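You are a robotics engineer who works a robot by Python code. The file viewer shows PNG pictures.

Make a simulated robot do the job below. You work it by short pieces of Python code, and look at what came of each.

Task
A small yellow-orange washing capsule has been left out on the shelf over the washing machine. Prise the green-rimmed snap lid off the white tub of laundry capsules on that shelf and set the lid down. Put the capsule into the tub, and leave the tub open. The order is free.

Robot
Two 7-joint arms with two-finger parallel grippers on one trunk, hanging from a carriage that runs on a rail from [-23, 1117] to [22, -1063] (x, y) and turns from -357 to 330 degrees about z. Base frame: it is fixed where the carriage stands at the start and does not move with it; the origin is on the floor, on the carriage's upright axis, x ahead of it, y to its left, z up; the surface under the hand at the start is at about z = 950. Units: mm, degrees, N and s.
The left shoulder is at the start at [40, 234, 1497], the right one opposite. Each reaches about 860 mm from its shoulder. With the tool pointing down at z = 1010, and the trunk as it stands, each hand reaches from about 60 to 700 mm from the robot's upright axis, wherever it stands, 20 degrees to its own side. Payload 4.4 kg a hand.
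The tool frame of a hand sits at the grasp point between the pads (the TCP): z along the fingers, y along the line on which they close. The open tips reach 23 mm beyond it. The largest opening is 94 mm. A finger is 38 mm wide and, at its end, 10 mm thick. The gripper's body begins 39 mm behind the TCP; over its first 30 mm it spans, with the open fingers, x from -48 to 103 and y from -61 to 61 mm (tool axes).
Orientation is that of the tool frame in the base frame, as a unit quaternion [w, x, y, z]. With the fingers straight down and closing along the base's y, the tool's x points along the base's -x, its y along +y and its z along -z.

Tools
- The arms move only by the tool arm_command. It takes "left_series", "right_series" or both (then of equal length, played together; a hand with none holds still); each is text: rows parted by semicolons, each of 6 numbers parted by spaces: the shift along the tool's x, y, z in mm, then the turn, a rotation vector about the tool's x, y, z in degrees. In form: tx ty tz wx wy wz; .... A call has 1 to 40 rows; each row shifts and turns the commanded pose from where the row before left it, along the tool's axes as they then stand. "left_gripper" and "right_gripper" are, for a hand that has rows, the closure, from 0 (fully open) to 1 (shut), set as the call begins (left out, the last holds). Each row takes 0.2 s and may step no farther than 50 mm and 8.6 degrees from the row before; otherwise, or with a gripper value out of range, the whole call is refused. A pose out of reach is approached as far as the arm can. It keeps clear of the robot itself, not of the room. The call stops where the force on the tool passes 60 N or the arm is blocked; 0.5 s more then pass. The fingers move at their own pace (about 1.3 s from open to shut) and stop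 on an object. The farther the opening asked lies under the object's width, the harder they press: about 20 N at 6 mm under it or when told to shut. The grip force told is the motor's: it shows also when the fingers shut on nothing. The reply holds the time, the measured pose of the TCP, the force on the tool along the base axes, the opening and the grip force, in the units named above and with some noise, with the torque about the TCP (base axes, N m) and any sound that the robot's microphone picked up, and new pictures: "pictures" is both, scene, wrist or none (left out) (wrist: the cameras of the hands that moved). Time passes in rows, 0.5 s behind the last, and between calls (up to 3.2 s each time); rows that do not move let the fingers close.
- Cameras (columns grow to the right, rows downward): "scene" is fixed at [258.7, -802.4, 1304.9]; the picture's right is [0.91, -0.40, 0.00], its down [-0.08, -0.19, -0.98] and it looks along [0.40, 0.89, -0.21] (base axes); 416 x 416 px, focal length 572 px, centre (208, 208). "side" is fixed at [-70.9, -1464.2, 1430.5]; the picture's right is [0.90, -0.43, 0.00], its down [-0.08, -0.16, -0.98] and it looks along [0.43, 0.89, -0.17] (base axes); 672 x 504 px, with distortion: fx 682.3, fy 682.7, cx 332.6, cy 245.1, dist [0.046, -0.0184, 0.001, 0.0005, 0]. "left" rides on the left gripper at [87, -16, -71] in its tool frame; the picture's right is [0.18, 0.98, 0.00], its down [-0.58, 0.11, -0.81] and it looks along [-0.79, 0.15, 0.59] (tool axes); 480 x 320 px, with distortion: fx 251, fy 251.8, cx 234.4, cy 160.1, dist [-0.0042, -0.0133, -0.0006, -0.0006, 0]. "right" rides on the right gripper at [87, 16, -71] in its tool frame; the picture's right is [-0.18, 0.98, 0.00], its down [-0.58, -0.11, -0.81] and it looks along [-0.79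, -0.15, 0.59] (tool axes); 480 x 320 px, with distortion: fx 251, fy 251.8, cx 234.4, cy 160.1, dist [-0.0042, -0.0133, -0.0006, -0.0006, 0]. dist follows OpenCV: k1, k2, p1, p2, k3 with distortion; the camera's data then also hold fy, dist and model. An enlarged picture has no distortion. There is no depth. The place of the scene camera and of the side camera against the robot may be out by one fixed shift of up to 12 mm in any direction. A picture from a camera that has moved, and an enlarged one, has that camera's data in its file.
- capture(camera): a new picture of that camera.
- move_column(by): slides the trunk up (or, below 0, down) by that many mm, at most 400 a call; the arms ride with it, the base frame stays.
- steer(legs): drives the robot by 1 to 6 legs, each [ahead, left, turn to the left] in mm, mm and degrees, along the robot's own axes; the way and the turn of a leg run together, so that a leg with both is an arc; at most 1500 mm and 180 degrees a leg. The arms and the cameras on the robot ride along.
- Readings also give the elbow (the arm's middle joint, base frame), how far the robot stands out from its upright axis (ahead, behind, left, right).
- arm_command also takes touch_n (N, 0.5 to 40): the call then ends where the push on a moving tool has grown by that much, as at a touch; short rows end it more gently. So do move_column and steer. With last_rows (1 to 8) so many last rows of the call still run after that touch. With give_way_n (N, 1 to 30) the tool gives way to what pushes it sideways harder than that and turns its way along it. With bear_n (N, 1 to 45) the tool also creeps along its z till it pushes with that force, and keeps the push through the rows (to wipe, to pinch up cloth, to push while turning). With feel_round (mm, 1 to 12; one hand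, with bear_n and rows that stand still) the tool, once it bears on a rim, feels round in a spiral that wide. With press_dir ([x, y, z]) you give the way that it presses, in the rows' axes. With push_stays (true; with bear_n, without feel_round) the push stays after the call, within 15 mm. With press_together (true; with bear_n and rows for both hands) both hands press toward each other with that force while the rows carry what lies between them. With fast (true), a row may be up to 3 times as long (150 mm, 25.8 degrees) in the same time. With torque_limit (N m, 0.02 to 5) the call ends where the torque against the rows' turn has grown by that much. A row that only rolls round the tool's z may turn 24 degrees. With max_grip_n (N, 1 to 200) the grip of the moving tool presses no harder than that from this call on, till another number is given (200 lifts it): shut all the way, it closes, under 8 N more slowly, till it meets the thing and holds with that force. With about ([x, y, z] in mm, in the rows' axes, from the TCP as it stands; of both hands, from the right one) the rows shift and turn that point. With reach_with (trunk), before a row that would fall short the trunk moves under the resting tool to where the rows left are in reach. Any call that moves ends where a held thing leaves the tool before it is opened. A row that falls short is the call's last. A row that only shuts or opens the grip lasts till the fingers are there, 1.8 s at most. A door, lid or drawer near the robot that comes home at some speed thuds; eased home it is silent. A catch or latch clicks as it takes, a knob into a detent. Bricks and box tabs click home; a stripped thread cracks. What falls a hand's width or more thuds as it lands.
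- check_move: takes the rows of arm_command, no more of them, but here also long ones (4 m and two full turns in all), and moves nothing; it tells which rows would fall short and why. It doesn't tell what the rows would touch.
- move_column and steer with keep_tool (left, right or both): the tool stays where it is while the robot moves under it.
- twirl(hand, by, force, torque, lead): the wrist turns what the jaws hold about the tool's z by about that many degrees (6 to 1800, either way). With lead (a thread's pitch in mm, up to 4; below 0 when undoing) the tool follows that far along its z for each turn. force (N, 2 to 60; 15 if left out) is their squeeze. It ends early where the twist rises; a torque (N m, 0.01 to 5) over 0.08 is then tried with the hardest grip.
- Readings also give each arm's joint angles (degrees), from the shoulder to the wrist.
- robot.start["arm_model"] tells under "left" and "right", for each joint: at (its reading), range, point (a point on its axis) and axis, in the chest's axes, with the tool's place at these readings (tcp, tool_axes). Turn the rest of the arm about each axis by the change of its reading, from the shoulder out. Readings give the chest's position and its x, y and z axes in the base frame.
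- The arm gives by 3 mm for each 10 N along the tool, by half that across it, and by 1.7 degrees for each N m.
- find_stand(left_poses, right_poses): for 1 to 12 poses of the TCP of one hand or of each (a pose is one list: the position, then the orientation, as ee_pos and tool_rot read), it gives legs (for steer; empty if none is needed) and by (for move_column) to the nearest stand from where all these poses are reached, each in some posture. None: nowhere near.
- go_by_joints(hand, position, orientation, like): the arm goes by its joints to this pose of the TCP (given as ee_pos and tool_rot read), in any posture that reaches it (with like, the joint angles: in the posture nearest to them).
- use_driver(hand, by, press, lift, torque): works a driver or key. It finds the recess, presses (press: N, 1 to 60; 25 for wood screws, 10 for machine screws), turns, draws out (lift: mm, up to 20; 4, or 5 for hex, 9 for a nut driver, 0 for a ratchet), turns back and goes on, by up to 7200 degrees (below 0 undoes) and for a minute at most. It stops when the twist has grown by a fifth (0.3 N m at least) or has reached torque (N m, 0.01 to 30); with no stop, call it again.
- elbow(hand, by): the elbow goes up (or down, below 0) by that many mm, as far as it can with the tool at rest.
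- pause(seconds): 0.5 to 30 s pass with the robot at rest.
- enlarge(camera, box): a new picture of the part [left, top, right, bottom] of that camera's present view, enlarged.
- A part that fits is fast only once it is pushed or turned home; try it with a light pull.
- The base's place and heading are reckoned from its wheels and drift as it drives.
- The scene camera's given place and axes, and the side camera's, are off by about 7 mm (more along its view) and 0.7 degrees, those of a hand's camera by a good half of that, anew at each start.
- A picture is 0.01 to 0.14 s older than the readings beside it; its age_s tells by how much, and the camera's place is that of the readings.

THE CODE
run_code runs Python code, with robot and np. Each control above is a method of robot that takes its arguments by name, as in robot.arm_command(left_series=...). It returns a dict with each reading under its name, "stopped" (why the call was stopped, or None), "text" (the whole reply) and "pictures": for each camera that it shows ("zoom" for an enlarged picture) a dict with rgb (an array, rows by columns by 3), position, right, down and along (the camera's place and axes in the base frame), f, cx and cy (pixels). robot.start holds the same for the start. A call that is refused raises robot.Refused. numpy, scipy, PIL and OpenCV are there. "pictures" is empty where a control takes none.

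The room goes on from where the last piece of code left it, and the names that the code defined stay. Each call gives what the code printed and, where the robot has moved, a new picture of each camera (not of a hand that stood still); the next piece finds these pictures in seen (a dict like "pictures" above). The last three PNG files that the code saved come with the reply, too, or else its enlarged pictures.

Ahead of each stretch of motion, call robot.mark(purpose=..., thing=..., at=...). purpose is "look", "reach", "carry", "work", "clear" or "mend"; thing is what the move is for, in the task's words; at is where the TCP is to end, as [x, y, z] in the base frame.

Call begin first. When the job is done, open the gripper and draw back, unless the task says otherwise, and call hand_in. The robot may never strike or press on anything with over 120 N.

Request:
begin()

```text
The code runs in /workdir/runs/start0.
time_s: 0.0
left_ee_pos: [370.1, 84.4, 1355.0]
left_tool_rot: [0.0, 0.0, 1.0, 0.0]
left_contact_force: [0.2, -0.1, 0.3]
left_moment: [0.03, 0.0, 0.05]
left_finger_gap: 94.3
left_finger_force: 0.2
left_joint angles: [78.3, 31.0, -73.6, 128.5, 88.5, -104.3, 95.8]
left_elbow: [372.8, 401.4, 1435.7]
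right_ee_pos: [449.6, -313.9, 999.4]
right_tool_rot: [-0.001, 0.0, 1.0, 0.001]
right_contact_force: [0.5, -0.9, 0.1]
right_moment: [-0.01, -0.01, 0.03]
right_finger_gap: 94.1
right_finger_force: 0.1
right_joint angles: [18.9, 39.4, -38.6, 91.4, 42.4, -84.0, 30.0]
right_elbow: [162.3, -457.8, 1219.0]
trunk travel left (down, up): [-634.0, 136.0]
robot x, y, heading: [0.6, -0.6, 0.1]
stands out: [502.0, 94.0, 474.0, 541.0]
chest position: [0.5, -0.2, 1496.7]
chest axes: [[1.0, 0.0, 0.0], [0.0, 1.0, 0.0], [0.0, 0.0, 1.0]]
at 0 s; pictures: scene, right, left, side
```

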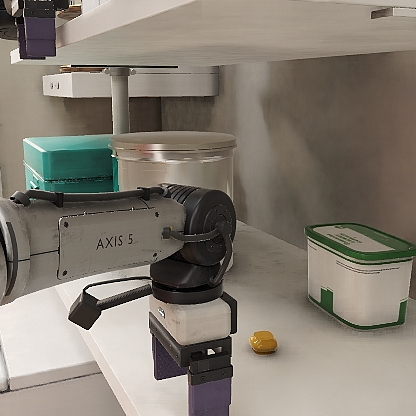

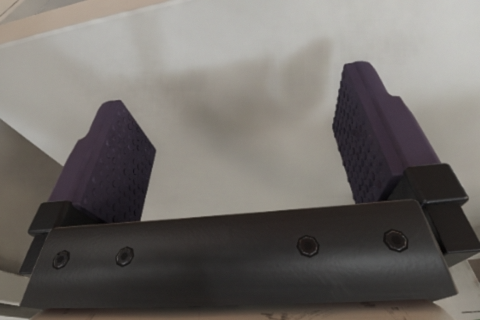

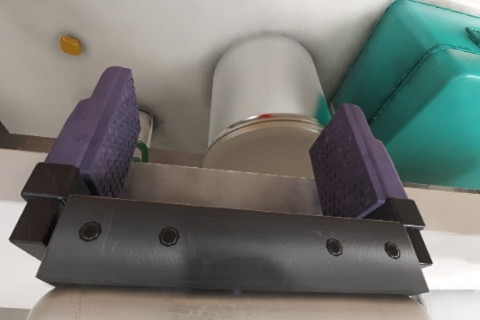

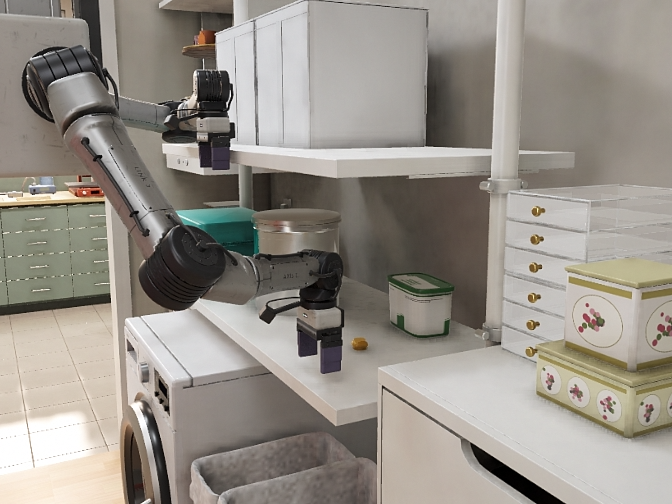

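```python
from PIL import Image
import json
print(robot.start.keys())
print(robot.start['arm_model'])
for k,v in robot.start['pictures'].items():
    print(k,{a:b for a,b in v.items() if a!='rgb'})
z1=robot.enlarge(camera='scene',box=[290,210,416,336])
z2=robot.enlarge(camera='side',box=[370,255,482,350])
z3=robot.enlarge(camera='side',box=[230,150,580,440])
print({a:b for a,b in z1['pictures']['zoom'].items() if a!='rgb'})
print({a:b for a,b in z2['pictures']['zoom'].items() if a!='rgb'})
```

```text
dict_keys(['stopped', 'text', 'time_s', 'left_ee_pos', 'left_tool_rot', 'left_contact_force', 'left_moment', 'left_finger_gap', 'left_finger_force', 'left_joint angles', 'left_elbow', 'right_ee_pos', 'right_tool_rot', 'right_contact_force', 'right_moment', 'right_finger_gap', 'right_finger_force', 'right_joint angles', 'right_elbow', 'trunk travel left (down, up)', 'robot x, y, heading', 'stands out', 'chest position', 'chest axes', 'pictures', 'arm_model'])
{'left': {'at': [78.35, 31.05, -73.56, 128.5, 88.51, -104.27, 95.84], 'range': [[-66.0, 170.0], [-23.0, 147.0], [-147.0, 147.0], [2.0, 144.0], [-164.0, 164.0], [-115.0, 115.0], [-172.0, 172.0]], 'point': [[40.0, 161.4, 0.0], [40.0, 234.3, 0.0], [134.3, 292.3, -19.4], [371.2, 401.8, -59.3], [392.0, 298.0, -34.4], [370.2, 84.6, 20.2], [370.2, 84.6, -34.8]], 'axis': [[0.0, -1.0, 0.0], [0.202, 0.0, 0.9794], [-0.8391, -0.5157, 0.1731], [-0.0508, -0.2425, -0.9688], [0.0984, 0.9641, -0.2465], [-0.9948, 0.1015, 0.0], [0.0, 0.0, 1.0]], 'slides': [False, False, False, False, False, False, False], 'tcp': [370.2, 84.6, -141.8], 'tool_axes': [[-1.0, -0.0001, 0.0], [-0.0001, 1.0, 0.0], [0.0, 0.0, -1.0]]}, 'right': {'at': [18.9, 39.36, -38.62, 91.36, 42.38, -84.03, 30.0], 'range': [[-66.0, 170.0], [-23.0, 147.0], [-147.0, 147.0], [2.0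, 144.0], [-164.0, 164.0], [-115.0, 115.0], [-172.0, 172.0]], 'point': [[40.0, -161.4, 0.0], [40.0, -234.4, 0.0], [68.1, -305.6, -82.2], [160.9, -456.8, -277.7], [259.1, -424.4, -311.5], [449.7, -314.3, -334.5], [449.8, -314.4, -389.5]], 'axis': [[0.0, -1.0, 0.0], [-0.9461, 0.0, -0.3239], [0.2505, -0.6342, -0.7315], [0.4299, -0.6041, 0.671], [0.8612, 0.4974, -0.104], [0.5002, -0.8659, 0.0008], [0.0004, -0.0007, -1.0]], 'slides': [False, False, False, False, False, False, False], 'tcp': [449.8, -314.4, -496.5], 'tool_axes': [[-1.0, -0.0003, -0.0004], [-0.0003, 1.0, -0.0007], [0.0004, -0.0007, -1.0]]}}
scene {'position': array([ 258.7, -802.4, 1304.9]), 'right': array([ 0.9145, -0.4046,  0.    ]), 'down': array([-0.0834, -0.1885, -0.9785]), 'along': array([ 0.3959,  0.8949, -0.2062]), 'f': 571.5, 'cx': 208.0, 'cy': 208.0, 'age_s': 0.032}
right {'position': array([ 362.8, -297. , 1070.2]), 'right': array([ 1.829e-01,  9.832e-01, -6.000e-04]), 'down': array([ 0.5817, -0.1077,  0.8062]), 'along': array([ 0.7925, -0.1478, -0.5916]), 'f': 251.0, 'cx': 234.4, 'cy': 160.1, 'fy': 251.8, 'dist': array([-0.0042, -0.0133, -0.0006, -0.0006,  0.    ]), 'model': 'radial', 'age_s': 0.041}
left {'position': array([ 282.8,   68. , 1425.7]), 'right': array([-0.185 ,  0.9827,  0.0026]), 'down': array([0.5819, 0.1075, 0.8061]), 'along': array([ 0.7919,  0.1507, -0.5918]), 'f': 251.0, 'cx': 234.4, 'cy': 160.1, 'fy': 251.8, 'dist': array([-0.0042, -0.0133, -0.0006, -0.0006,  0.    ]), 'model': 'radial', 'age_s': 0.04}
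side {'position': array([  -70.9, -1464.2,  1430.5]), 'right': array([ 0.9019, -0.432 ,  0.    ]), 'down': array([-0.0753, -0.1571, -0.9847]), 'along': array([ 0.4254,  0.8881, -0.1742]), 'f': 682.3, 'cx': 332.6, 'cy': 245.1, 'fy': 682.7, 'dist': array([ 0.046 , -0.0184,  0.001 ,  0.0005,  0.    ]), 'model': 'radial', 'age_s': 0.041}
{'position': array([ 258.7, -802.4, 1304.9]), 'right': array([ 0.9145, -0.4046,  0.    ]), 'down': array([-0.0834, -0.1885, -0.9785]), 'along': array([ 0.3959,  0.8949, -0.2062]), 'f': 1886.8, 'cx': -270.7, 'cy': -6.6, 'age_s': 0.032}
{'position': array([  -70.9, -1464.2,  1430.5]), 'right': array([ 0.9019, -0.432 ,  0.    ]), 'down': array([-0.0753, -0.1571, -0.9847]), 'along': array([ 0.4254,  0.8881, -0.1742]), 'f': 3638.6, 'cx': -161.0, 'cy': -52.4, 'age_s': 0.041}
at 0 s; pictures: 002_zoom.png, 003_zoom.png, 004_zoom.png
```

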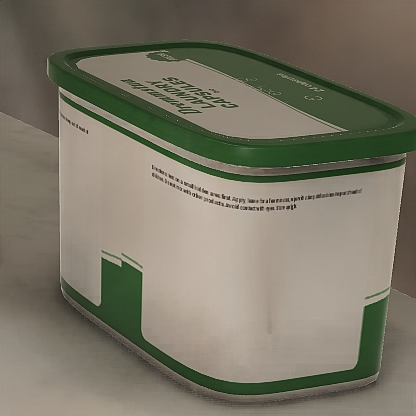

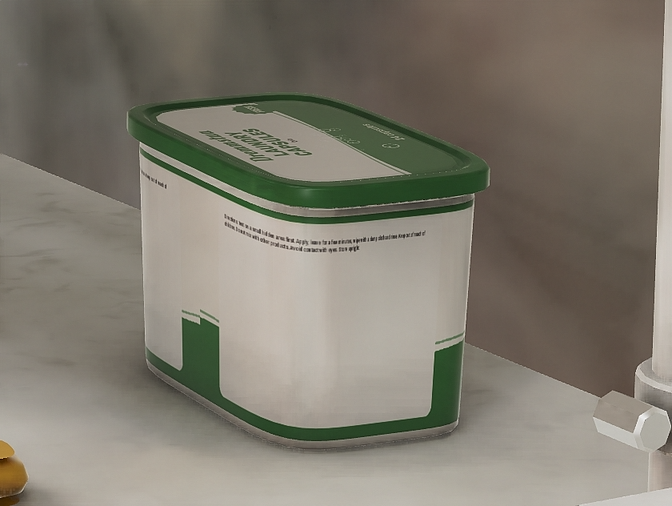

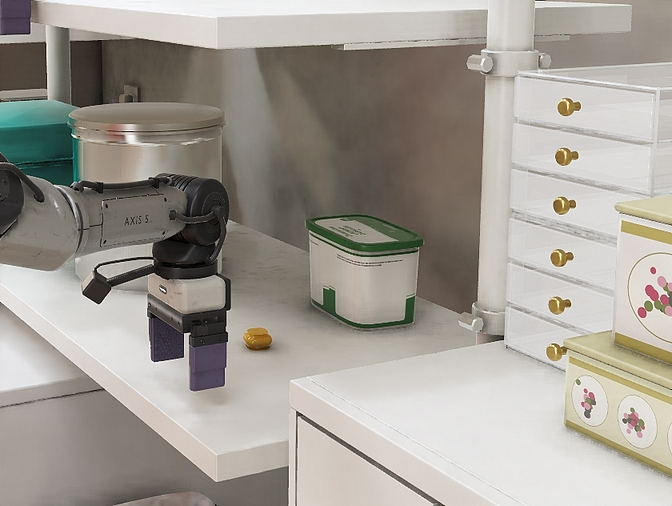

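```python
import cv2
from scipy.spatial.transform import Rotation as Rot
np.set_printoptions(precision=2,suppress=True,linewidth=160)
def ray(p,u,v):
    if 'dist' in p and p.get('dist') is not None:
        K=np.array([[p['f'],0,p['cx']],[0,p.get('fy',p['f']),p['cy']],[0,0,1]])
        x,y=cv2.undistortPoints(np.array([[[u,v]]],float),K,np.array(p['dist']))[0,0]
    else:
        x,y=(u-p['cx'])/p['f'],(v-p['cy'])/p['f']
    d=np.array(p['along'])+x*np.array(p['right'])+y*np.array(p['down'])
    return np.array(p['position'],float),d/np.linalg.norm(d)
def onz(p,u,v,z):
    o,d=ray(p,u,v);return o+d*(z-o[2])/d[2]
def proj(p,P):
    P=np.atleast_2d(P)-np.array(p['position'])
    C=np.stack([P@p['right'],P@p['down'],P@p['along']],1)
    if 'dist' in p and p.get('dist') is not None:
        K=np.array([[p['f'],0,p['cx']],[0,p.get('fy',p['f']),p['cy']],[0,0,1]])
        return cv2.projectPoints(C,np.zeros(3),np.zeros(3),K,np.array(p['dist']))[0][:,0]
    return C[:,:2]/C[:,2:]*p['f']+[p['cx'],p['cy']]
def tri(*obs):
    A=np.zeros((3,3));b=np.zeros(3);R=[ray(*o) for o in obs]
    for o,d in R:
        M=np.eye(3)-np.outer(d,d);A+=M;b+=M@o
    P=np.linalg.solve(A,b)
    return P,[np.linalg.norm(np.cross(P-o,d)) for o,d in R]
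S0=robot.start['pictures']
print('caps',tri((S0['scene'],263,342),(S0['side'],360,344),(S0['left'],70,45)))
print(onz(S0['scene'],263,342,960),onz(S0['side'],360,344,960),onz(S0['left'],70,45,960))
Z1=z1['pictures']['zoom'];Z2=z2['pictures']['zoom'];Z3=z3['pictures']['zoom']
print('green notch',tri((Z1,122,265),(Z2,200,323)))
print('notch2',tri((Z1,364,305),(Z2,435,351)))
print('text',tri((Z1,152,168),(Z2,224,217)))
print('lid logo',tri((Z1,160,54),(Z2,247,107)))
for uv in [(150,368),(200,402),(280,445),(320,448),(400,441),(455,428)]: print(uv,onz(Z2,*uv,950))
print('shelf corner',onz(Z3,217,454,950),onz(Z3,0,295,950),onz(Z3,290,443,950),onz(Z3,470,320,950),onz(Z3,240,225,950))
z4=robot.enlarge(camera='scene',box=[230,310,299,379])
z5=robot.enlarge(camera='left',box=[30,10,190,180])
z6=robot.enlarge(camera='side',box=[140,0,600,345])
```

```text
caps (array([ 601.14, -195.6 ,  965.52]), [np.float64(14.03413573204336), np.float64(8.140900150385718), np.float64(8.253252583498934)])
[ 626.34 -159.7   960.  ] [ 598.77 -204.04  960.  ] [ 594.91 -195.94  960.  ]
green notch (array([795.4 , -59.87, 969.76]), [np.float64(9.527277559053488), np.float64(9.527277559053491)])
notch2 (array([ 836.99, -186.24,  985.68]), [np.float64(9.631427871417621), np.float64(9.631427871417584)])
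text (array([ 771.31, -115.02, 1037.45]), [np.float64(9.847093769279498), np.float64(9.84709376927944)])
lid logo (array([ 795.88,  -88.54, 1081.69]), [np.float64(10.455785333869366), np.float64(10.455785333869105)])
(150, 368) [753.02 -74.24 950.  ]
(200, 402) [ 746.41 -129.25  950.  ]
(280, 445) [ 745.08 -197.22  950.  ]
(320, 448) [ 758.23 -208.12  950.  ]
(400, 441) [ 794.52 -214.74  950.  ]
(455, 428) [ 826.49 -209.72  950.  ]
shelf corner [ 410.46 -473.96  950.  ] [371.88 159.27 950.  ] [ 487.95 -481.44  950.  ] [ 905.54 -228.48  950.  ] [887.14 412.54 950.  ]
at 0 s; pictures: 005_zoom.png, 006_zoom.png, 007_zoom.png
```

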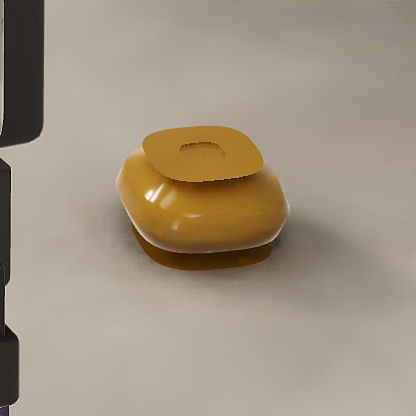

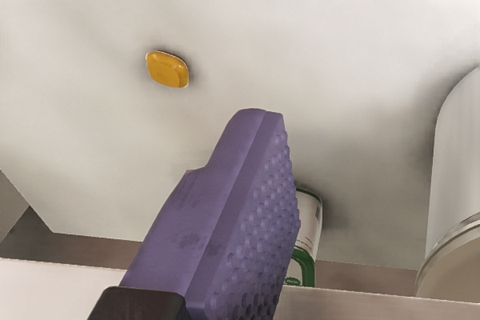

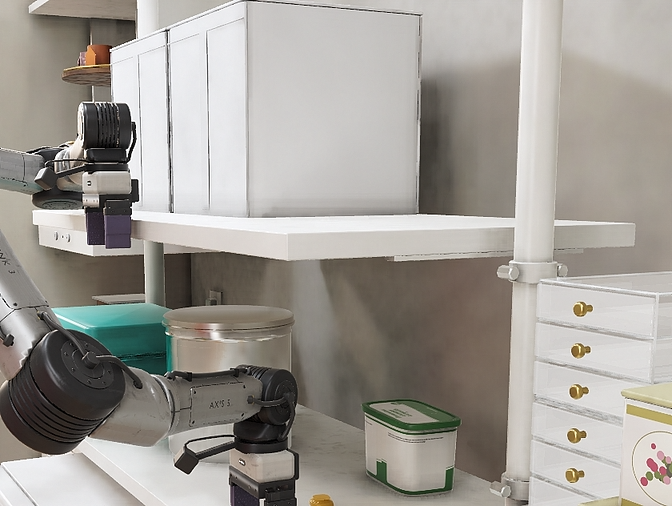

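```python
def Rq(q): return Rot.from_quat([q[1],q[2],q[3],q[0]]).as_matrix()
def qR(R):
    q=Rot.from_matrix(R).as_quat(); return [q[3],q[0],q[1],q[2]]
def tips(r,h):
    p=np.array(r[h+'_ee_pos']);R=Rq(r[h+'_tool_rot']);g=r[h+'_finger_gap']/2
    return np.array([p+R@np.array([sx*19,sy*(g+t),23]) for sy in(-1,1) for sx in(-1,1) for t in (0,10)])
def draw(p,pts,name,scale=1,col=(255,0,0),lines=None):
    im=np.ascontiguousarray(p['rgb']).copy()
    if scale!=1: im=cv2.resize(im,None,fx=scale,fy=scale,interpolation=cv2.INTER_CUBIC)
    if pts is not None and len(pts):
        for u,v in proj(p,pts): cv2.circle(im,(int(round((u+.5)*scale-.5)),int(round((v+.5)*scale-.5))),2,col,-1)
    for L in lines or []:
        uv=((proj(p,L)+.5)*scale-.5)
        cv2.polylines(im,[(uv*16).astype(np.int32)],False,(255,0,255),1,cv2.LINE_AA,4)
    if name: Image.fromarray(im).save(name)
    return im
st=robot.start
ims=[];CZ={}
for cam in('scene','side'):
    for h in('right','left'):
        uv=proj(S0[cam],tips(st,h)).mean(0)
        W,H=(416,416) if cam=='scene' else (672,504)
        w,hh=(100,100) if cam=='scene' else (112,84)
        l=int(np.clip(uv[0]-w/2,0,W-w));t=int(np.clip(uv[1]-hh*.7,0,H-hh))
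        z=robot.enlarge(camera=cam,box=[l,t,l+w,t+hh])['pictures']['zoom'];CZ[cam,h]=z
        ims.append(draw(z,tips(st,h),None))
        print(cam,h,proj(z,tips(st,h)))
Image.fromarray(np.hstack(ims[:2])).save('a.png');Image.fromarray(np.hstack(ims[2:])).save('b.png')
```

```text
scene right [[357.34 512.36]
 [376.21 536.81]
 [203.36 553.5 ]
 [220.14 579.36]
 [205.97 316.28]
 [192.23 298.48]
 [ 69.36 346.99]
 [ 57.24 328.32]]
scene left [[208.04 281.99]
 [212.78 281.05]
 [ 89.81 280.4 ]
 [ 93.27 279.43]
 [168.08 289.89]
 [164.29 290.64]
 [ 60.67 288.59]
 [ 57.91 289.37]]
side right [[455.02 390.6 ]
 [469.07 400.84]
 [345.03 409.01]
 [358.49 419.51]
 [331.68 300.71]
 [319.45 291.79]
 [227.   316.91]
 [215.31 307.79]]
side left [[421.47 362.94]
 [429.43 364.47]
 [322.93 365.75]
 [330.39 367.31]
 [350.73 349.29]
 [343.65 347.93]
 [256.59 351.82]
 [249.96 350.43]]
at 0 s; pictures: a.png, b.png
```

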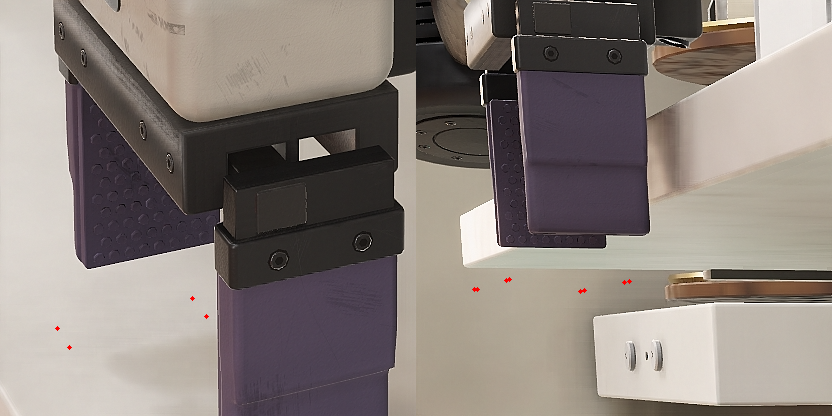

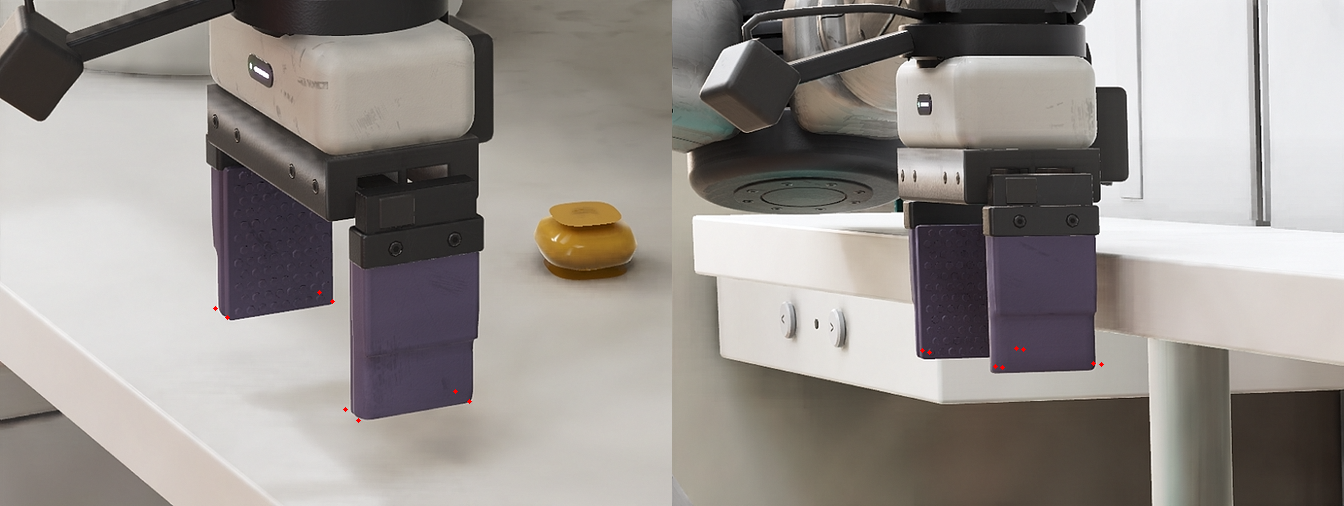

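```python
from scipy.optimize import least_squares
Z4=z4['pictures']['zoom'];Z5=z5['pictures']['zoom'];Z6=z6['pictures']['zoom']
def adj(p,x):
    q=dict(p);R=Rot.from_rotvec(np.radians(x[3:6])).as_matrix()
    q['position']=np.array(p['position'])+x[:3]
    for k in('right','down','along'): q[k]=R@np.array(p[k])
    return q
TR=tips(st,'right');TL=tips(st,'left')
known=[('scene',CZ['scene','right'],TR[6],(87,269)),
('scene',CZ['scene','left'],TL[3],(114,233)),('scene',CZ['scene','left'],TL[1],(234,235)),('scene',CZ['scene','left'],TL[6],(83,246)),('scene',CZ['scene','left'],TL[4],(190,248)),
('side',CZ['side','right'],TR[6],(230,320)),('side',CZ['side','right'],TR[4],(334,303)),('side',CZ['side','right'],TR[3],(362,421)),('side',CZ['side','right'],TR[1],(473,403)),
('side',CZ['side','left'],TL[3],(324,373)),('side',CZ['side','left'],TL[1],(423.5,370)),('side',CZ['side','left'],TL[6],(250,359))]
common=[[('scene',Z1,(122,265)),('side',Z2,(200,323))],
[('scene',Z1,(364,305)),('side',Z2,(435,351))],
[('scene',Z1,(152,168)),('side',Z2,(224,217))],
[('scene',Z1,(160,54)),('side',Z2,(247,107))],
[('scene',Z4,(203,153)),('side',CZ['side','right'],(585,213)),('left',Z5,(167,71))],
[('scene',CZ['scene','right'],(279,260)),('side',CZ['side','right'],(395,248.5))],
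[('scene',CZ['scene','right'],(362,242)),('side',CZ['side','right'],(455,239.5))],
[('scene',CZ['scene','left'],(646.5-416,356)),('side',CZ['side','left'],(816.5-672,324))],
]
ci={'scene':0,'side':1,'left':2}
P0=np.array([tri(*[(p,*uv) for c,p,uv in o])[0] for o in common])
def res(x):
    r=[]
    for c,p,P,uv in known:
        q=adj(p,x[6*ci[c]:6*ci[c]+6]);d=np.linalg.norm(P-q['position'])
        r+=list((proj(q,P)[0]-uv)*d/p['f']/1.0)
    for i,o in enumerate(common):
        P=x[18+3*i:21+3*i]
        for c,p,uv in o:
            q=adj(p,x[6*ci[c]:6*ci[c]+6]);d=np.linalg.norm(P-q['position'])
            r+=list((proj(q,P)[0]-uv)*d/p['f']/.6)
    r+=list(x[0:3]/8)+list(x[3:6]/.5)+list(x[6:9]/8)+list(x[9:12]/.5)+list(x[12:15]/2.5)+list(x[15:18]/.3)
    return np.array(r)
sol=least_squares(res,np.r_[np.zeros(18),P0.ravel()]);X=sol.x
print(X[:18].reshape(3,6));print(X[18:].reshape(-1,3));print(sol.fun)
cs=lambda p:adj(p,X[0:6]);cd=lambda p:adj(p,X[6:12])
for uv in [(150,368),(200,402),(280,445),(320,448),(400,441),(455,428)]: print(uv,onz(cd(Z2),*uv,950))
for uv in [(63,292),(120,343),(200,396),(250,403),(320,396),(377,381)]: print(uv,onz(cs(Z1),*uv,950))
draw(Z1,None,'a.png',3);draw(Z2,None,'b.png',2);
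```

```text
[[ -0.11 -10.58 -12.87  -0.11   0.45   0.62]
 [ -4.07   1.39   0.55   0.14   0.26  -0.26]
 [  1.95  -0.58   1.68  -0.18  -0.36   0.08]]
[[ 746.14 -129.64  986.18]
 [ 811.83 -214.71  986.81]
 [ 741.37 -155.83 1040.88]
 [ 808.5   -67.   1065.3 ]
 [ 601.15 -196.48  968.22]
 [ 439.51 -376.27 1032.29]
 [ 459.44 -376.74 1032.39]
 [ 556.46 1152.5  1292.4 ]]
[ 0.17  0.16  0.29 -0.02 -0.45 -0.2   0.15  0.18 -0.24 -0.17 -0.14  0.01 -0.    0.05  0.19  0.26 -0.05 -0.19  0.28  0.17  0.08  0.01  0.04 -0.29 -0.19  0.16
  0.19 -0.16 -0.02  0.03  0.02 -0.03 -0.02  0.02  0.02 -0.02 -0.03  0.07  0.03 -0.07 -0.   -0.1  -0.18  0.26 -0.07  0.18 -0.07 -0.02  0.07  0.02  0.38  0.05
 -0.39 -0.05  0.03 -0.05 -0.03  0.05 -0.01 -1.32 -1.61 -0.22  0.9   1.23 -0.51  0.17  0.07  0.28  0.53 -0.51  0.78 -0.23  0.67 -0.59 -1.19  0.28]
(150, 368) [753.13 -75.06 950.  ]
(200, 402) [ 746.1  -130.34  950.  ]
(280, 445) [ 744.2  -198.72  950.  ]
(320, 448) [ 757.14 -209.9   950.  ]
(400, 441) [ 793.06 -217.16  950.  ]
(455, 428) [ 824.76 -212.63  950.  ]
(63, 292) [755.53 -68.44 950.  ]
(120, 343) [ 743.95 -133.66  950.  ]
(200, 396) [ 741.6  -196.34  950.  ]
(250, 403) [ 756.61 -210.84  950.  ]
(320, 396) [ 788.54 -217.31  950.  ]
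(377, 381) [ 821.75 -215.    950.  ]
at 0 s; pictures: a.png, b.png
```

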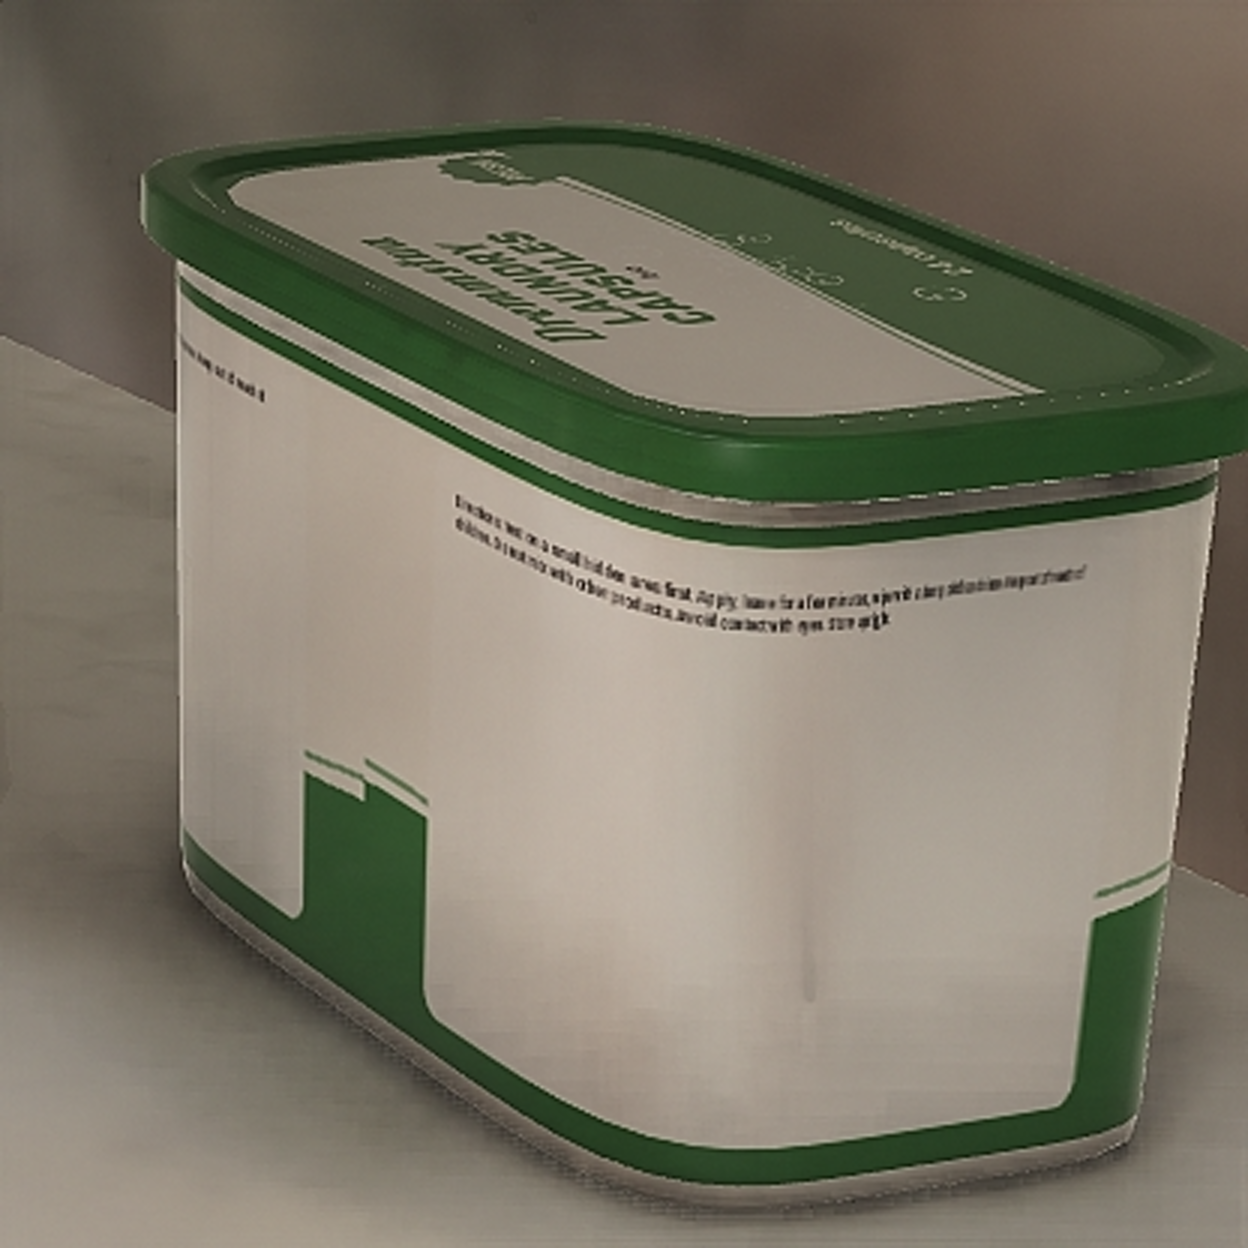

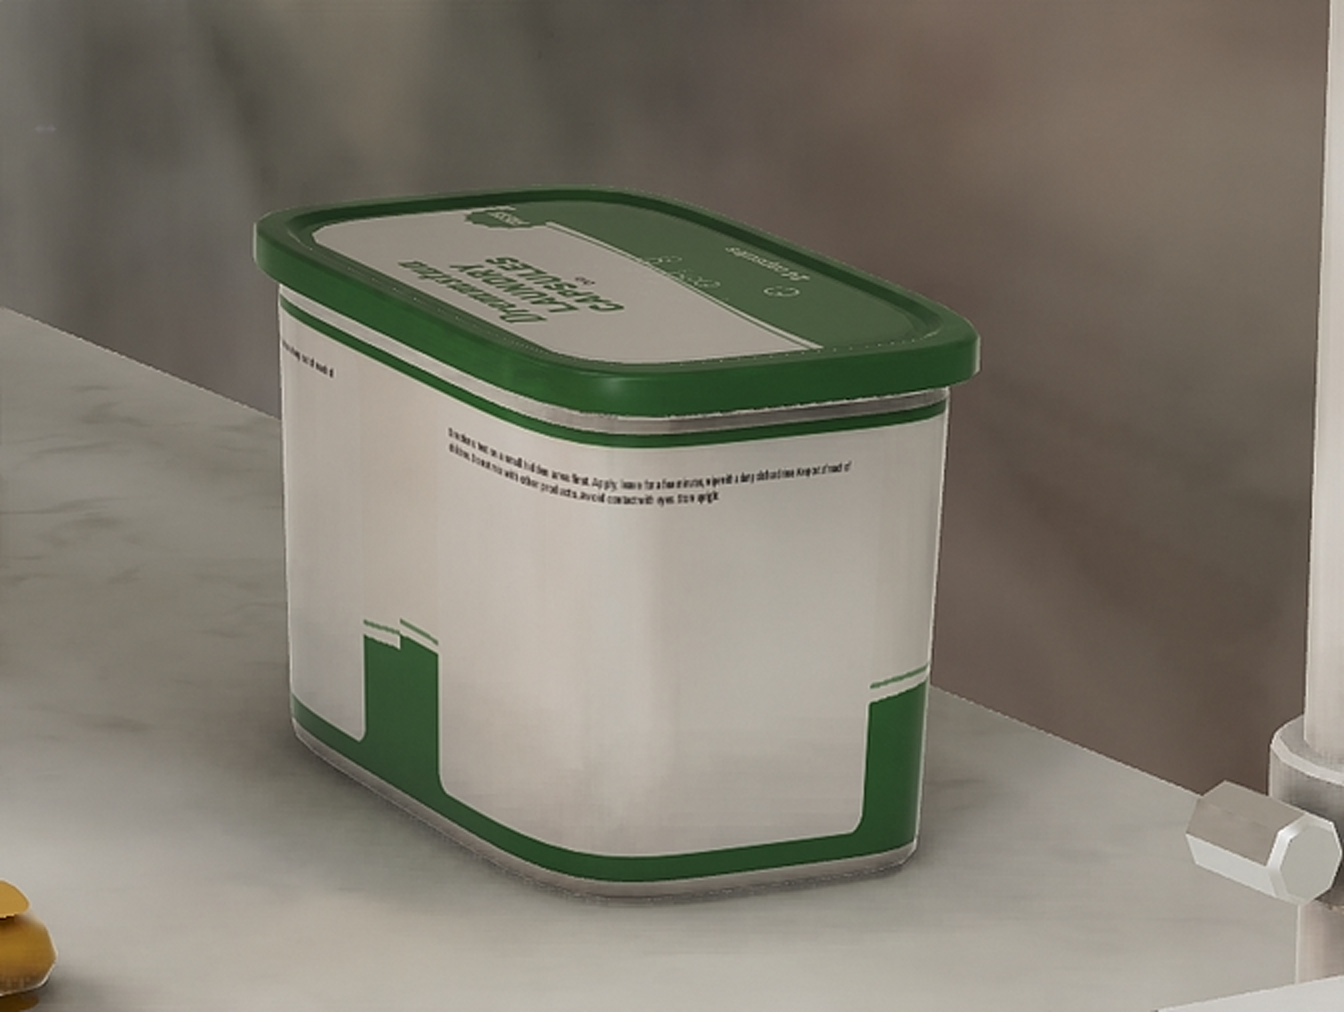

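```python
def outline(cx,cy,yaw,a,b,r,z,N=400,mode='rr'):
    if mode=='se':
        t=np.linspace(0,2*np.pi,N);c,s=np.cos(t),np.sin(t)
        k=(abs(c/b)**r+abs(s/a)**r)**(-1/r);x,y=k*c,k*s
    else:
        pts=[]
        for i,(sx,sy) in enumerate([(1,1),(-1,1),(-1,-1),(1,-1)]):
            t=np.linspace(0,np.pi/2,20)+i*np.pi/2
            pts+=list(zip(sx*(b-r)+r*np.cos(t),sy*(a-r)+r*np.sin(t)))
        pts.append(pts[0]);x,y=np.array(pts).T
    c,s=np.cos(np.radians(yaw)),np.sin(np.radians(yaw))
    return np.stack([cx+c*x-s*y,cy+s*x+c*y,np.full(len(x),z)],1)
def dpoly(uv,p):
    A,B=uv[:-1],uv[1:];d=B-A;t=np.clip(((p-A)*d).sum(1)/((d*d).sum(1)+1e-9),0,1)
    return np.linalg.norm(A+t[:,None]*d-p,axis=1).min()
sc=lambda L,k:(np.array(L,float)+.5)/k-.5
D=[(cs(Z1),dict(top=sc([(150,172),(200,150),(350,133),(560,120),(680,132),(850,182),(1050,258),(1200,322)],3),
 lb=sc([(143,228),(180,262),(300,322),(500,422),(650,483),(780,502),(950,492),(1100,477),(1220,459)],3),
 bot=sc([(185,880),(250,950),(430,1085),(600,1185),(760,1212),(950,1188),(1120,1150)],3),sil=sc([(176,270),(1218,470)],3))),
(cd(Z2),dict(top=sc([(260,220),(300,206),(430,192),(570,185),(650,195),(780,237),(900,285),(965,318),(979,338),(254,229)],2),
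 lb=sc([(256,265),(280,286),(400,345),(520,398),(640,417),(780,408),(900,394),(975,374)],2),
 bot=sc([(296,738),(350,778),(440,835),(540,885),(630,897),(780,884),(900,866),(917,850)],2),sil=sc([(279,290),(949,395)],2)))]
for mode,r0 in(('rr',30),('se',5)):
    def model(x):
        cx,cy,yaw,a,b,r,zt,zb,a0,b0,r0_,z0,o=x
        return dict(top=outline(cx,cy,yaw,a,b,r,zt,mode=mode),lb=outline(cx,cy,yaw,a,b,r,zb,mode=mode),bot=outline(cx,cy,yaw,a0,b0,r0_,z0,mode=mode),sil=outline(cx,cy,yaw,a-o,b-o,r-(o if mode=='rr' else 0),zb-5,mode=mode))
    def res2(x):
        M=model(x);r=[]
        for p,d in D:
            for k in('top','lb','bot'):
                uv=proj(p,M[k]);r+=[dpoly(uv,q) for q in d[k]]
            uv=proj(p,M['sil']);r+=[uv[:,0].min()-d['sil'][0,0],uv[:,0].max()-d['sil'][1,0]]
        r+=[(x[11]-950)/1,(x[6]-x[7]-9.5)/.5]
        return r
    s=least_squares(res2,[795,-135,-5,85,55,r0,1066,1056,78,48,r0,950,5]);print(mode,s.x,s.cost)
    M=model(s.x)
    draw(cd(Z2),None,mode+'.png',2,lines=M.values())
```

```text
rr [ 794.94 -134.54   -4.84   90.98   54.85   32.89 1066.06 1057.81   80.8    49.54   33.28  949.08    5.95] 22.049205577934963
se [ 794.43 -134.8    -4.55   90.68   55.35    4.72 1066.21 1057.9    80.26   49.68    4.32  949.22    4.93] 16.025416893596308
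at 0 s; pictures: rr.png, se.png
```

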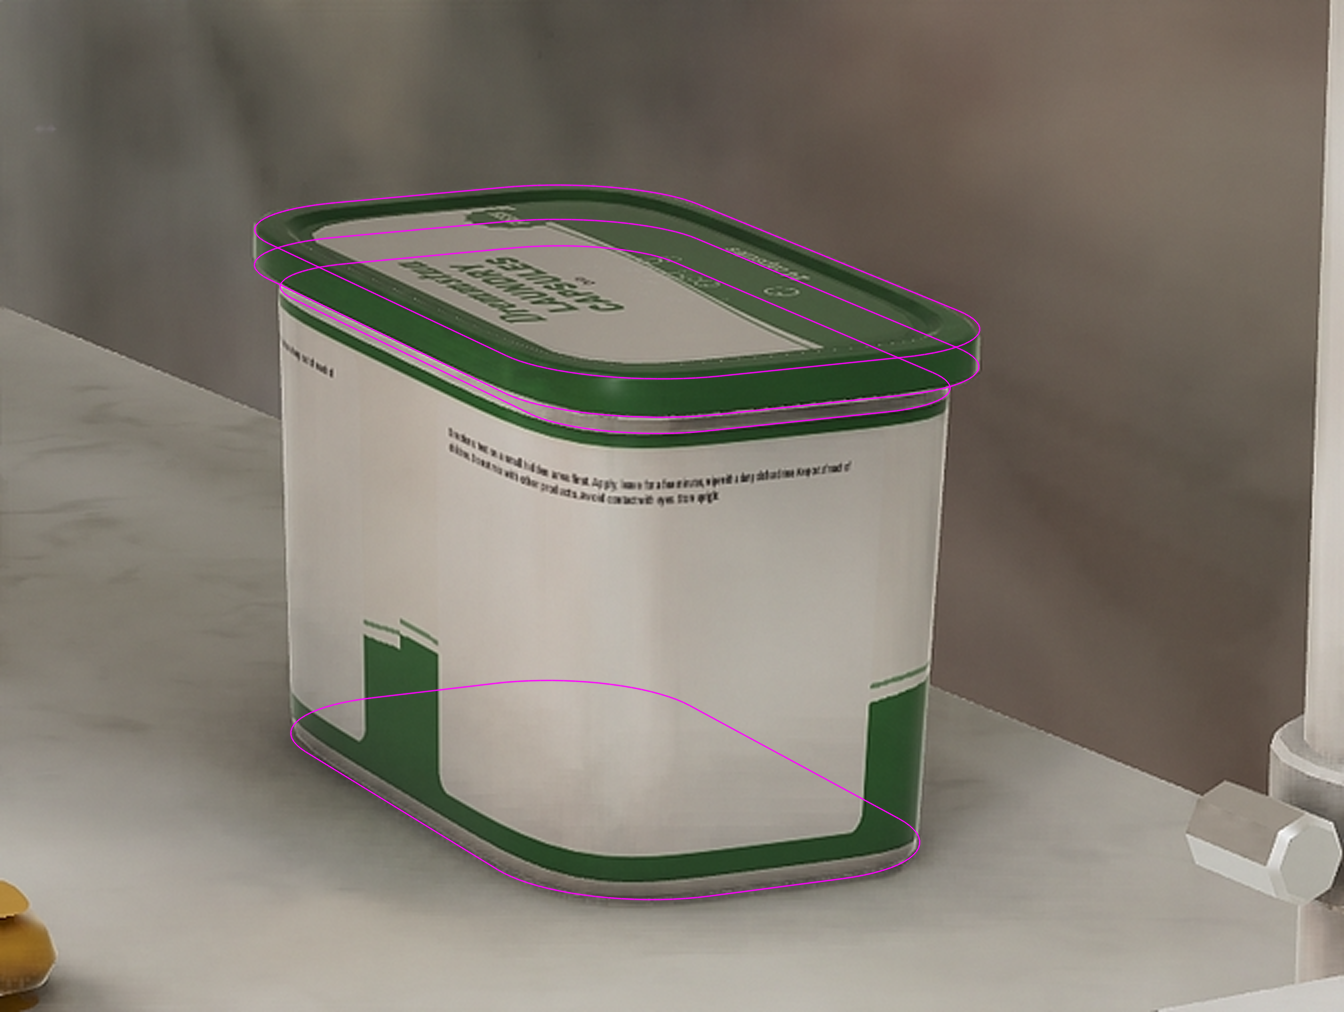

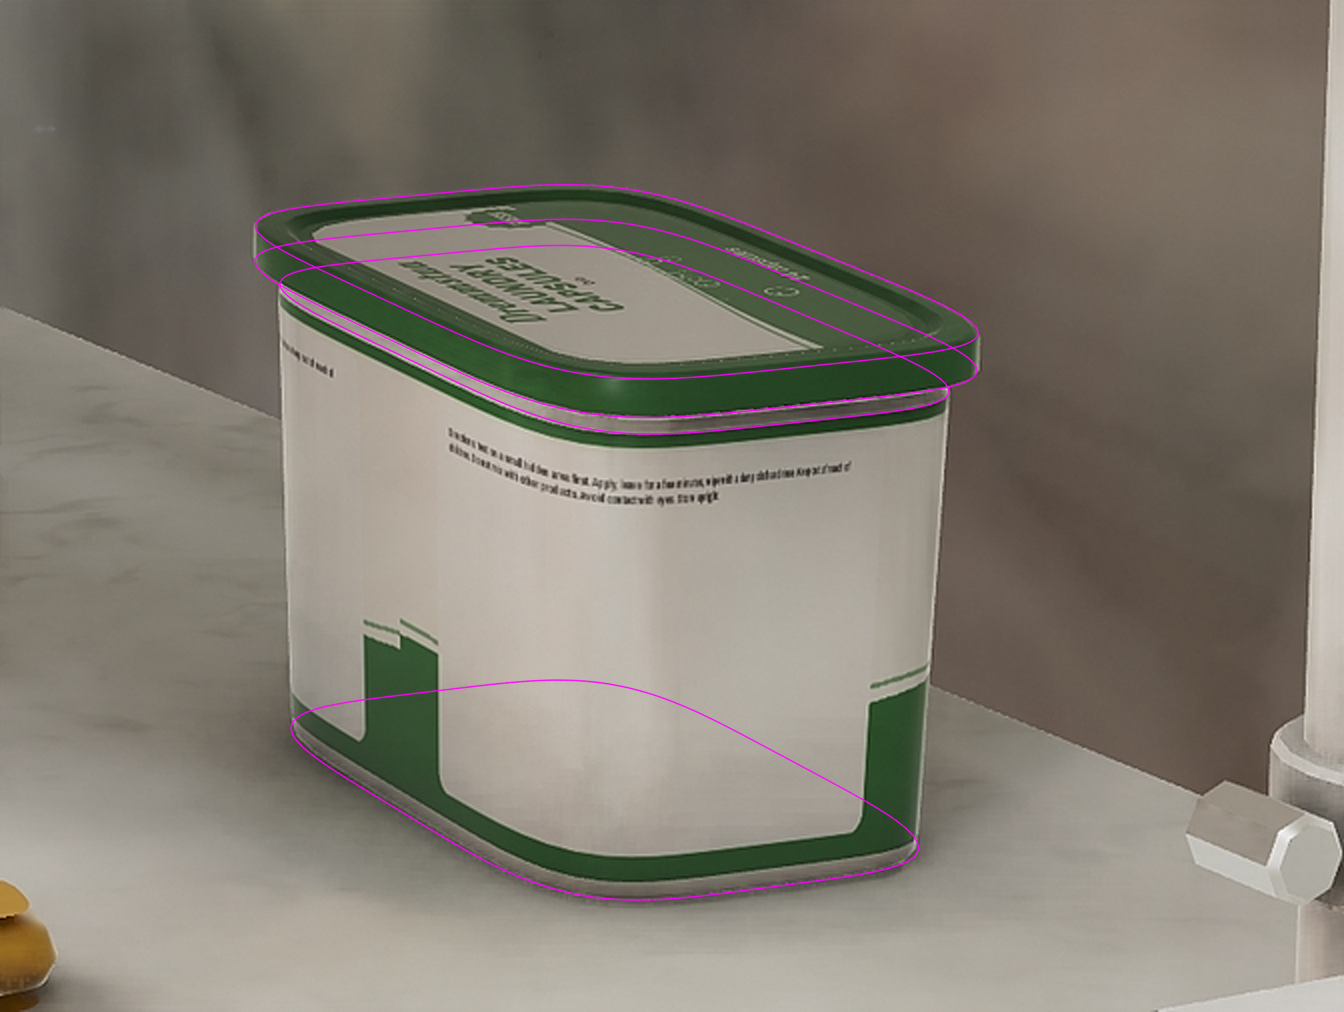

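```python
TUB=s.x.copy()
SC=cs(S0['scene']);SD=cd(S0['side']);L0=adj(S0['left'],X[12:18])
def onplane(p,u,v,ax,val):
    o,d=ray(p,u,v);return o+d*(val-o[ax])/d[ax]
print('shelf',[onz(cd(Z3),*uv,950) for uv in[(217,454),(0,295),(290,443),(470,320),(240,225)]])
print('shelf sc',[onz(SC,*uv,950) for uv in[(55,288),(135,410),(300,249),(240,222)]])
print('shelf r',[onz(S0['right'],*uv,950) for uv in[(0,46),(180,0)]])
print('upper corner',[onplane(cd(Z6),*uv,1,-475) for uv in[(288,234),(288,261)]],[onplane(cd(Z6),*uv,1,-450) for uv in[(635,223),(635,246)]])
print('upper from left cam',[onz(L0,*uv,1350) for uv in[(0,150),(140,162),(300,177),(470,192)]])
print('tin top',tri((SC,173,139),(cd(Z3),146,113)))
print('tin base left',[onz(L0,*uv,950) for uv in[(214,70),(232,43),(268,33),(300,43),(314,65)]])
print('tin sides',[onz(SC,*uv,1165) for uv in[(111,140),(236,140)]])
print('teal',[onz(L0,*uv,950) for uv in[(397,0),(335,100)]])
for y in(-500,-550,-600): print('cab',y,onplane(cd(Z3),290,379,1,y),'pole',onplane(cd(Z3),490,320,1,y),'drawers',onplane(cd(Z3),505,347,1,y),onplane(cd(Z3),516,72,1,y))
print('wm',[onz(SD,*uv,850) for uv in[(126,320),(172,381),(270,368)]])
z7=robot.enlarge(camera='side',box=[430,270,560,368])
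z8=robot.enlarge(camera='side',box=[0,0,400,330])
z9=robot.enlarge(camera='side',box=[100,230,470,504])
```

```text
shelf [array([ 409.33, -472.07,  950.  ]), array([375.13, 168.08, 950.  ]), array([ 486.47, -480.67,  950.  ]), array([ 902.8 , -232.77,  950.  ]), array([890.58, 413.39, 950.  ])]
shelf sc [array([383.28, 153.02, 950.  ]), array([ 403.71, -270.43,  950.  ]), array([896.3 , 182.62, 950.  ]), array([889.19, 454.22, 950.  ])]
shelf r [array([ 406.47, -426.05,  950.  ]), array([ 404.3 , -328.82,  950.  ])]
upper corner [array([ 410.71, -475.  , 1374.47]), array([ 410.57, -475.  , 1345.06])] [array([ 941.36, -450.  , 1373.64]), array([ 943.66, -450.  , 1342.87])]
upper from left cam [array([ 403.46,  -30.67, 1350.  ]), array([ 400.69,   38.27, 1350.  ]), array([ 398.68,  127.55, 1350.  ]), array([ 395.33,  243.66, 1350.  ])]
tin top (array([ 634.89,  235.44, 1189.95]), [np.float64(0.7283249138789288), np.float64(0.728324913878487)])
tin base left [array([613.66,  84.05, 950.  ]), array([546.59, 111.57, 950.  ]), array([514.1 , 175.61, 950.  ]), array([521.2 , 243.48, 950.  ]), array([561.37, 291.88, 950.  ])]
tin sides [array([ 583.21,  528.03, 1165.  ]), array([ 846.99,  392.75, 1165.  ])]
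teal [array([414.55, 378.96, 950.  ]), array([640.73, 383.94, 950.  ])]
cab -500 [ 474.94 -500.   1025.35] pole [ 716.65 -500.   1050.81] drawers [ 738.12 -500.   1017.86] [ 738.38 -500.   1311.57]
cab -550 [ 446.38 -550.   1046.42] pole [ 675.54 -550.   1070.55] drawers [ 695.9  -550.   1039.32] [ 696.14 -550.   1317.77]
cab -600 [ 417.82 -600.   1067.49] pole [ 634.43 -600.   1090.3 ] drawers [ 653.67 -600.   1060.77] [ 653.9  -600.   1323.98]
wm [array([233.17, 615.65, 850.  ]), array([243.53,  50.69, 850.  ]), array([475.06,  27.66, 850.  ])]
at 0 s; pictures: 012_zoom.png, 013_zoom.png, 014_zoom.png
```

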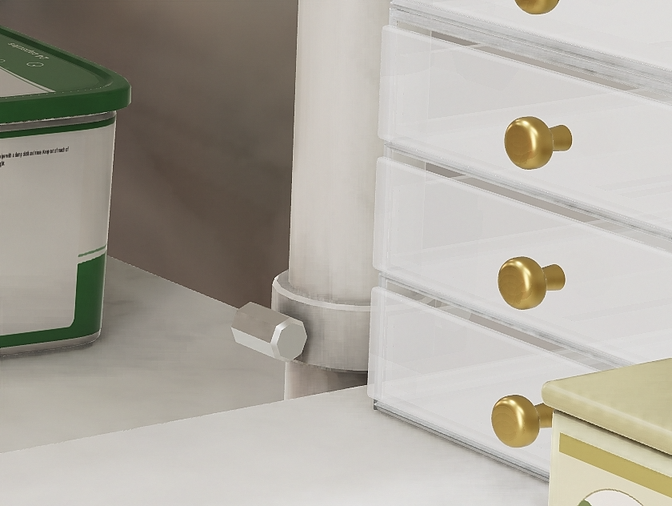

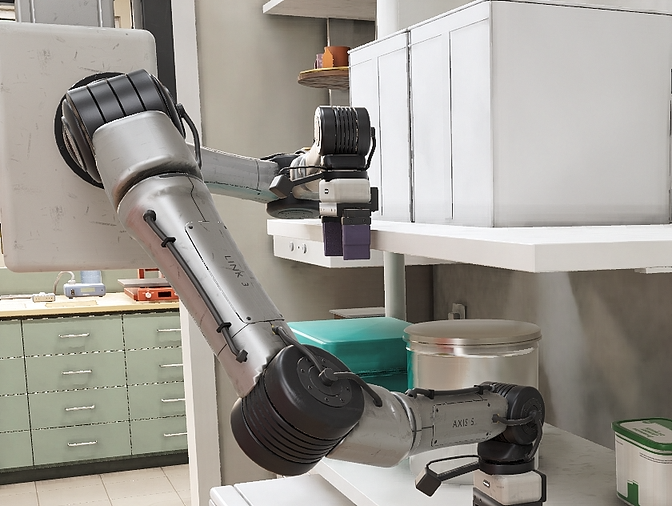

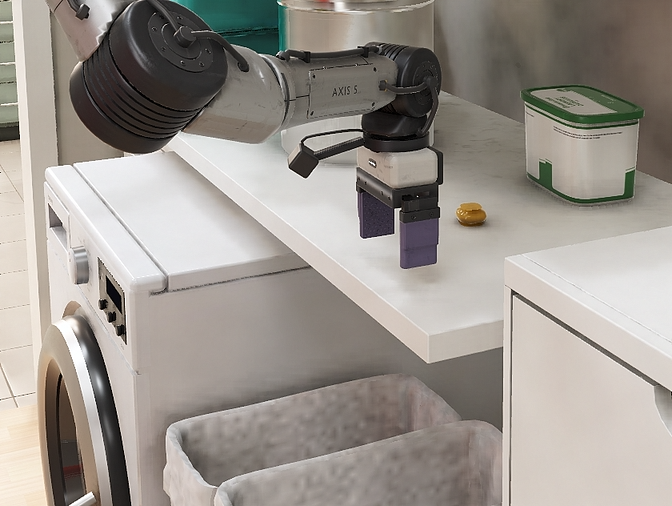

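```python
print('bracket',tri((SC,372,17),(cd(Z3),333,48)))
AM=st['arm_model']
def fk(h,q,chest_p,chest_R):
    m=AM[h];R=np.eye(3);t=np.zeros(3);pts=[]
    for i in range(7):
        p=np.array(m['point'][i]);a=np.array(m['axis'][i]);a=a/np.linalg.norm(a)
        pts.append(R@p+t)
        Ri=Rot.from_rotvec(a*np.radians(q[i]-m['at'][i])).as_matrix()
        t=R@(p-Ri@p)+t;R=R@Ri
    tcp=R@np.array(m['tcp'])+t;TR=R@np.array(m['tool_axes']).T
    return chest_R@tcp+chest_p,chest_R@TR,np.array(pts)@chest_R.T+chest_p
def Rz(a): return Rot.from_euler('z',a,degrees=True).as_matrix()
def frame(z,x):
    z=np.array(z,float);z/=np.linalg.norm(z);x=np.array(x,float);x-=z*(x@z);x/=np.linalg.norm(x)
    return np.stack([x,np.cross(z,x),z],1)
def ik(h,p,R,cp,cR,q0,w=0.02,elb=None):
    lo,hi=np.array(AM[h]['range']).T
    def f(q):
        a,b,c=fk(h,q,cp,cR)
        r=[a-p,np.degrees(Rot.from_matrix(b@R.T).as_rotvec())*3,w*(q-q0)]
        if elb is not None: r.append(.01*(c[3]-elb))
        return np.concatenate(r)
    s=least_squares(f,np.clip(q0,lo+1,hi-1),bounds=(lo,hi))
    return s.x,np.linalg.norm(s.fun[:6]),fk(h,s.x,cp,cR)[2]
def stand(Y,th,z): return np.array([-Y*45/2180,Y,z]),Rz(th)
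def dirv(yaw,pitch=0):
    y,p=np.radians([yaw,pitch]);return np.array([np.cos(y)*np.cos(p),np.sin(y)*np.cos(p),-np.sin(p)])
def T(u,v,z): return np.array([TUB[0],TUB[1],0])+Rz(TUB[2])@np.array([u,v,z])
Rhold=frame(dirv(90+TUB[2]),[0,0,1]);Phold=T(0,-86,1005)
Rpr=frame(dirv(20+TUB[2]),[0,1,0]);Ppr=T(-50.6,-72.2,1062)-Rpr[:,2]*18.5
def track(h,p0,R0,p1,R1,cp,cR,q,n=10):
    rv=Rot.from_matrix(R1@R0.T).as_rotvec()
    for k in range(1,n+1):
        q,e,pts=ik(h,p0+(p1-p0)*k/n,Rot.from_rotvec(rv*k/n).as_matrix()@R0,cp,cR,q)
    return q,e,pts
for Y,th,z in[(-280,20,1200),(-250,20,1150),(-280,24,1170),(-330,24,1170),(-200,20,1170)]:
    cp,cR=stand(Y,th,z);print(Y,th,z)
    for h,p,R in(('right',Phold,Rhold),('left',Ppr,Rpr)):
        q=np.array(AM[h]['at']);p0,R0,_=fk(h,q,cp,cR)
        q,e,pts=track(h,p0,R0,p,R,cp,cR,q)
        print('  ',h,q,round(e,1),'elb',pts[3],'wr',pts[5],'d',np.linalg.norm(pts[5]-pts[1]).round())
print(robot.find_stand(left_poses=[list(Ppr)+qR(Rpr)],right_poses=[list(Phold)+qR(Rhold)])['text'])
```

```text
bracket (array([ 549.31, -449.76, 1340.34]), [np.float64(0.7198762579068043), np.float64(0.7198762579070115)])
-280 20 1200
   right [ 57.15   9.93   3.21  34.09  92.2  -75.47  91.81] 0.0 elb [ 453.04 -437.21 1026.27] wr [ 774.67 -382.01 1005.05] d 688.0
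   left [  94.55  -19.13 -129.05   55.17   14.08  -64.4    32.86] 0.0 elb [ 338.55  -64.52 1207.8 ] wr [ 564.29 -250.85 1062.  ] d 650.0
-250 20 1150
   right [ 56.    12.8    3.36  44.47  91.82 -77.37 101.57] 0.0 elb [ 452.43 -426.84  971.86] wr [ 774.65 -382.01 1005.04] d 672.0
   left [  98.89  -21.57 -125.7    54.3    19.    -64.26   27.93] 0.0 elb [ 335.15  -52.19 1184.33] wr [ 564.29 -250.85 1062.  ] d 652.0
-280 24 1170
   right [ 52.04  14.31   4.55  48.11  92.1  -74.87 101.72] 0.0 elb [ 454.68 -440.71  971.73] wr [ 774.65 -382.01 1005.04] d 665.0
   left [  95.6   -23.   -125.46   51.44   14.74  -60.87   28.72] 0.0 elb [ 322.12  -68.49 1184.61] wr [ 564.29 -250.85 1062.  ] d 658.0
-330 24 1170
   right [ 54.87  10.09   3.7   43.81  89.68 -71.65  99.74] 0.0 elb [ 457.76 -459.81  983.56] wr [ 774.65 -382.01 1005.04] d 673.0
   left [  97.33  -16.64 -126.16   57.74   12.17  -60.48   31.5 ] 0.0 elb [ 322.27  -76.88 1196.52] wr [ 564.29 -250.86 1062.  ] d 644.0
-200 20 1170
   right [ 54.05  16.9    4.2   43.39  94.98 -80.8   99.03] 0.0 elb [ 449.1  -405.68  985.27] wr [ 774.66 -382.01 1005.04] d 674.0
   left [ 77.22 -23.   -90.26  45.75 -13.99 -63.75   5.28] 5.1 elb [ 326.21  -19.78 1096.26] wr [ 560.69 -245.25 1062.76] d 670.0
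legs: [[6.6, -315.5, 0.0], [0.0, 0.0, 30.0]]
by: -400.0
at 0 s; pictures: scene, side
```

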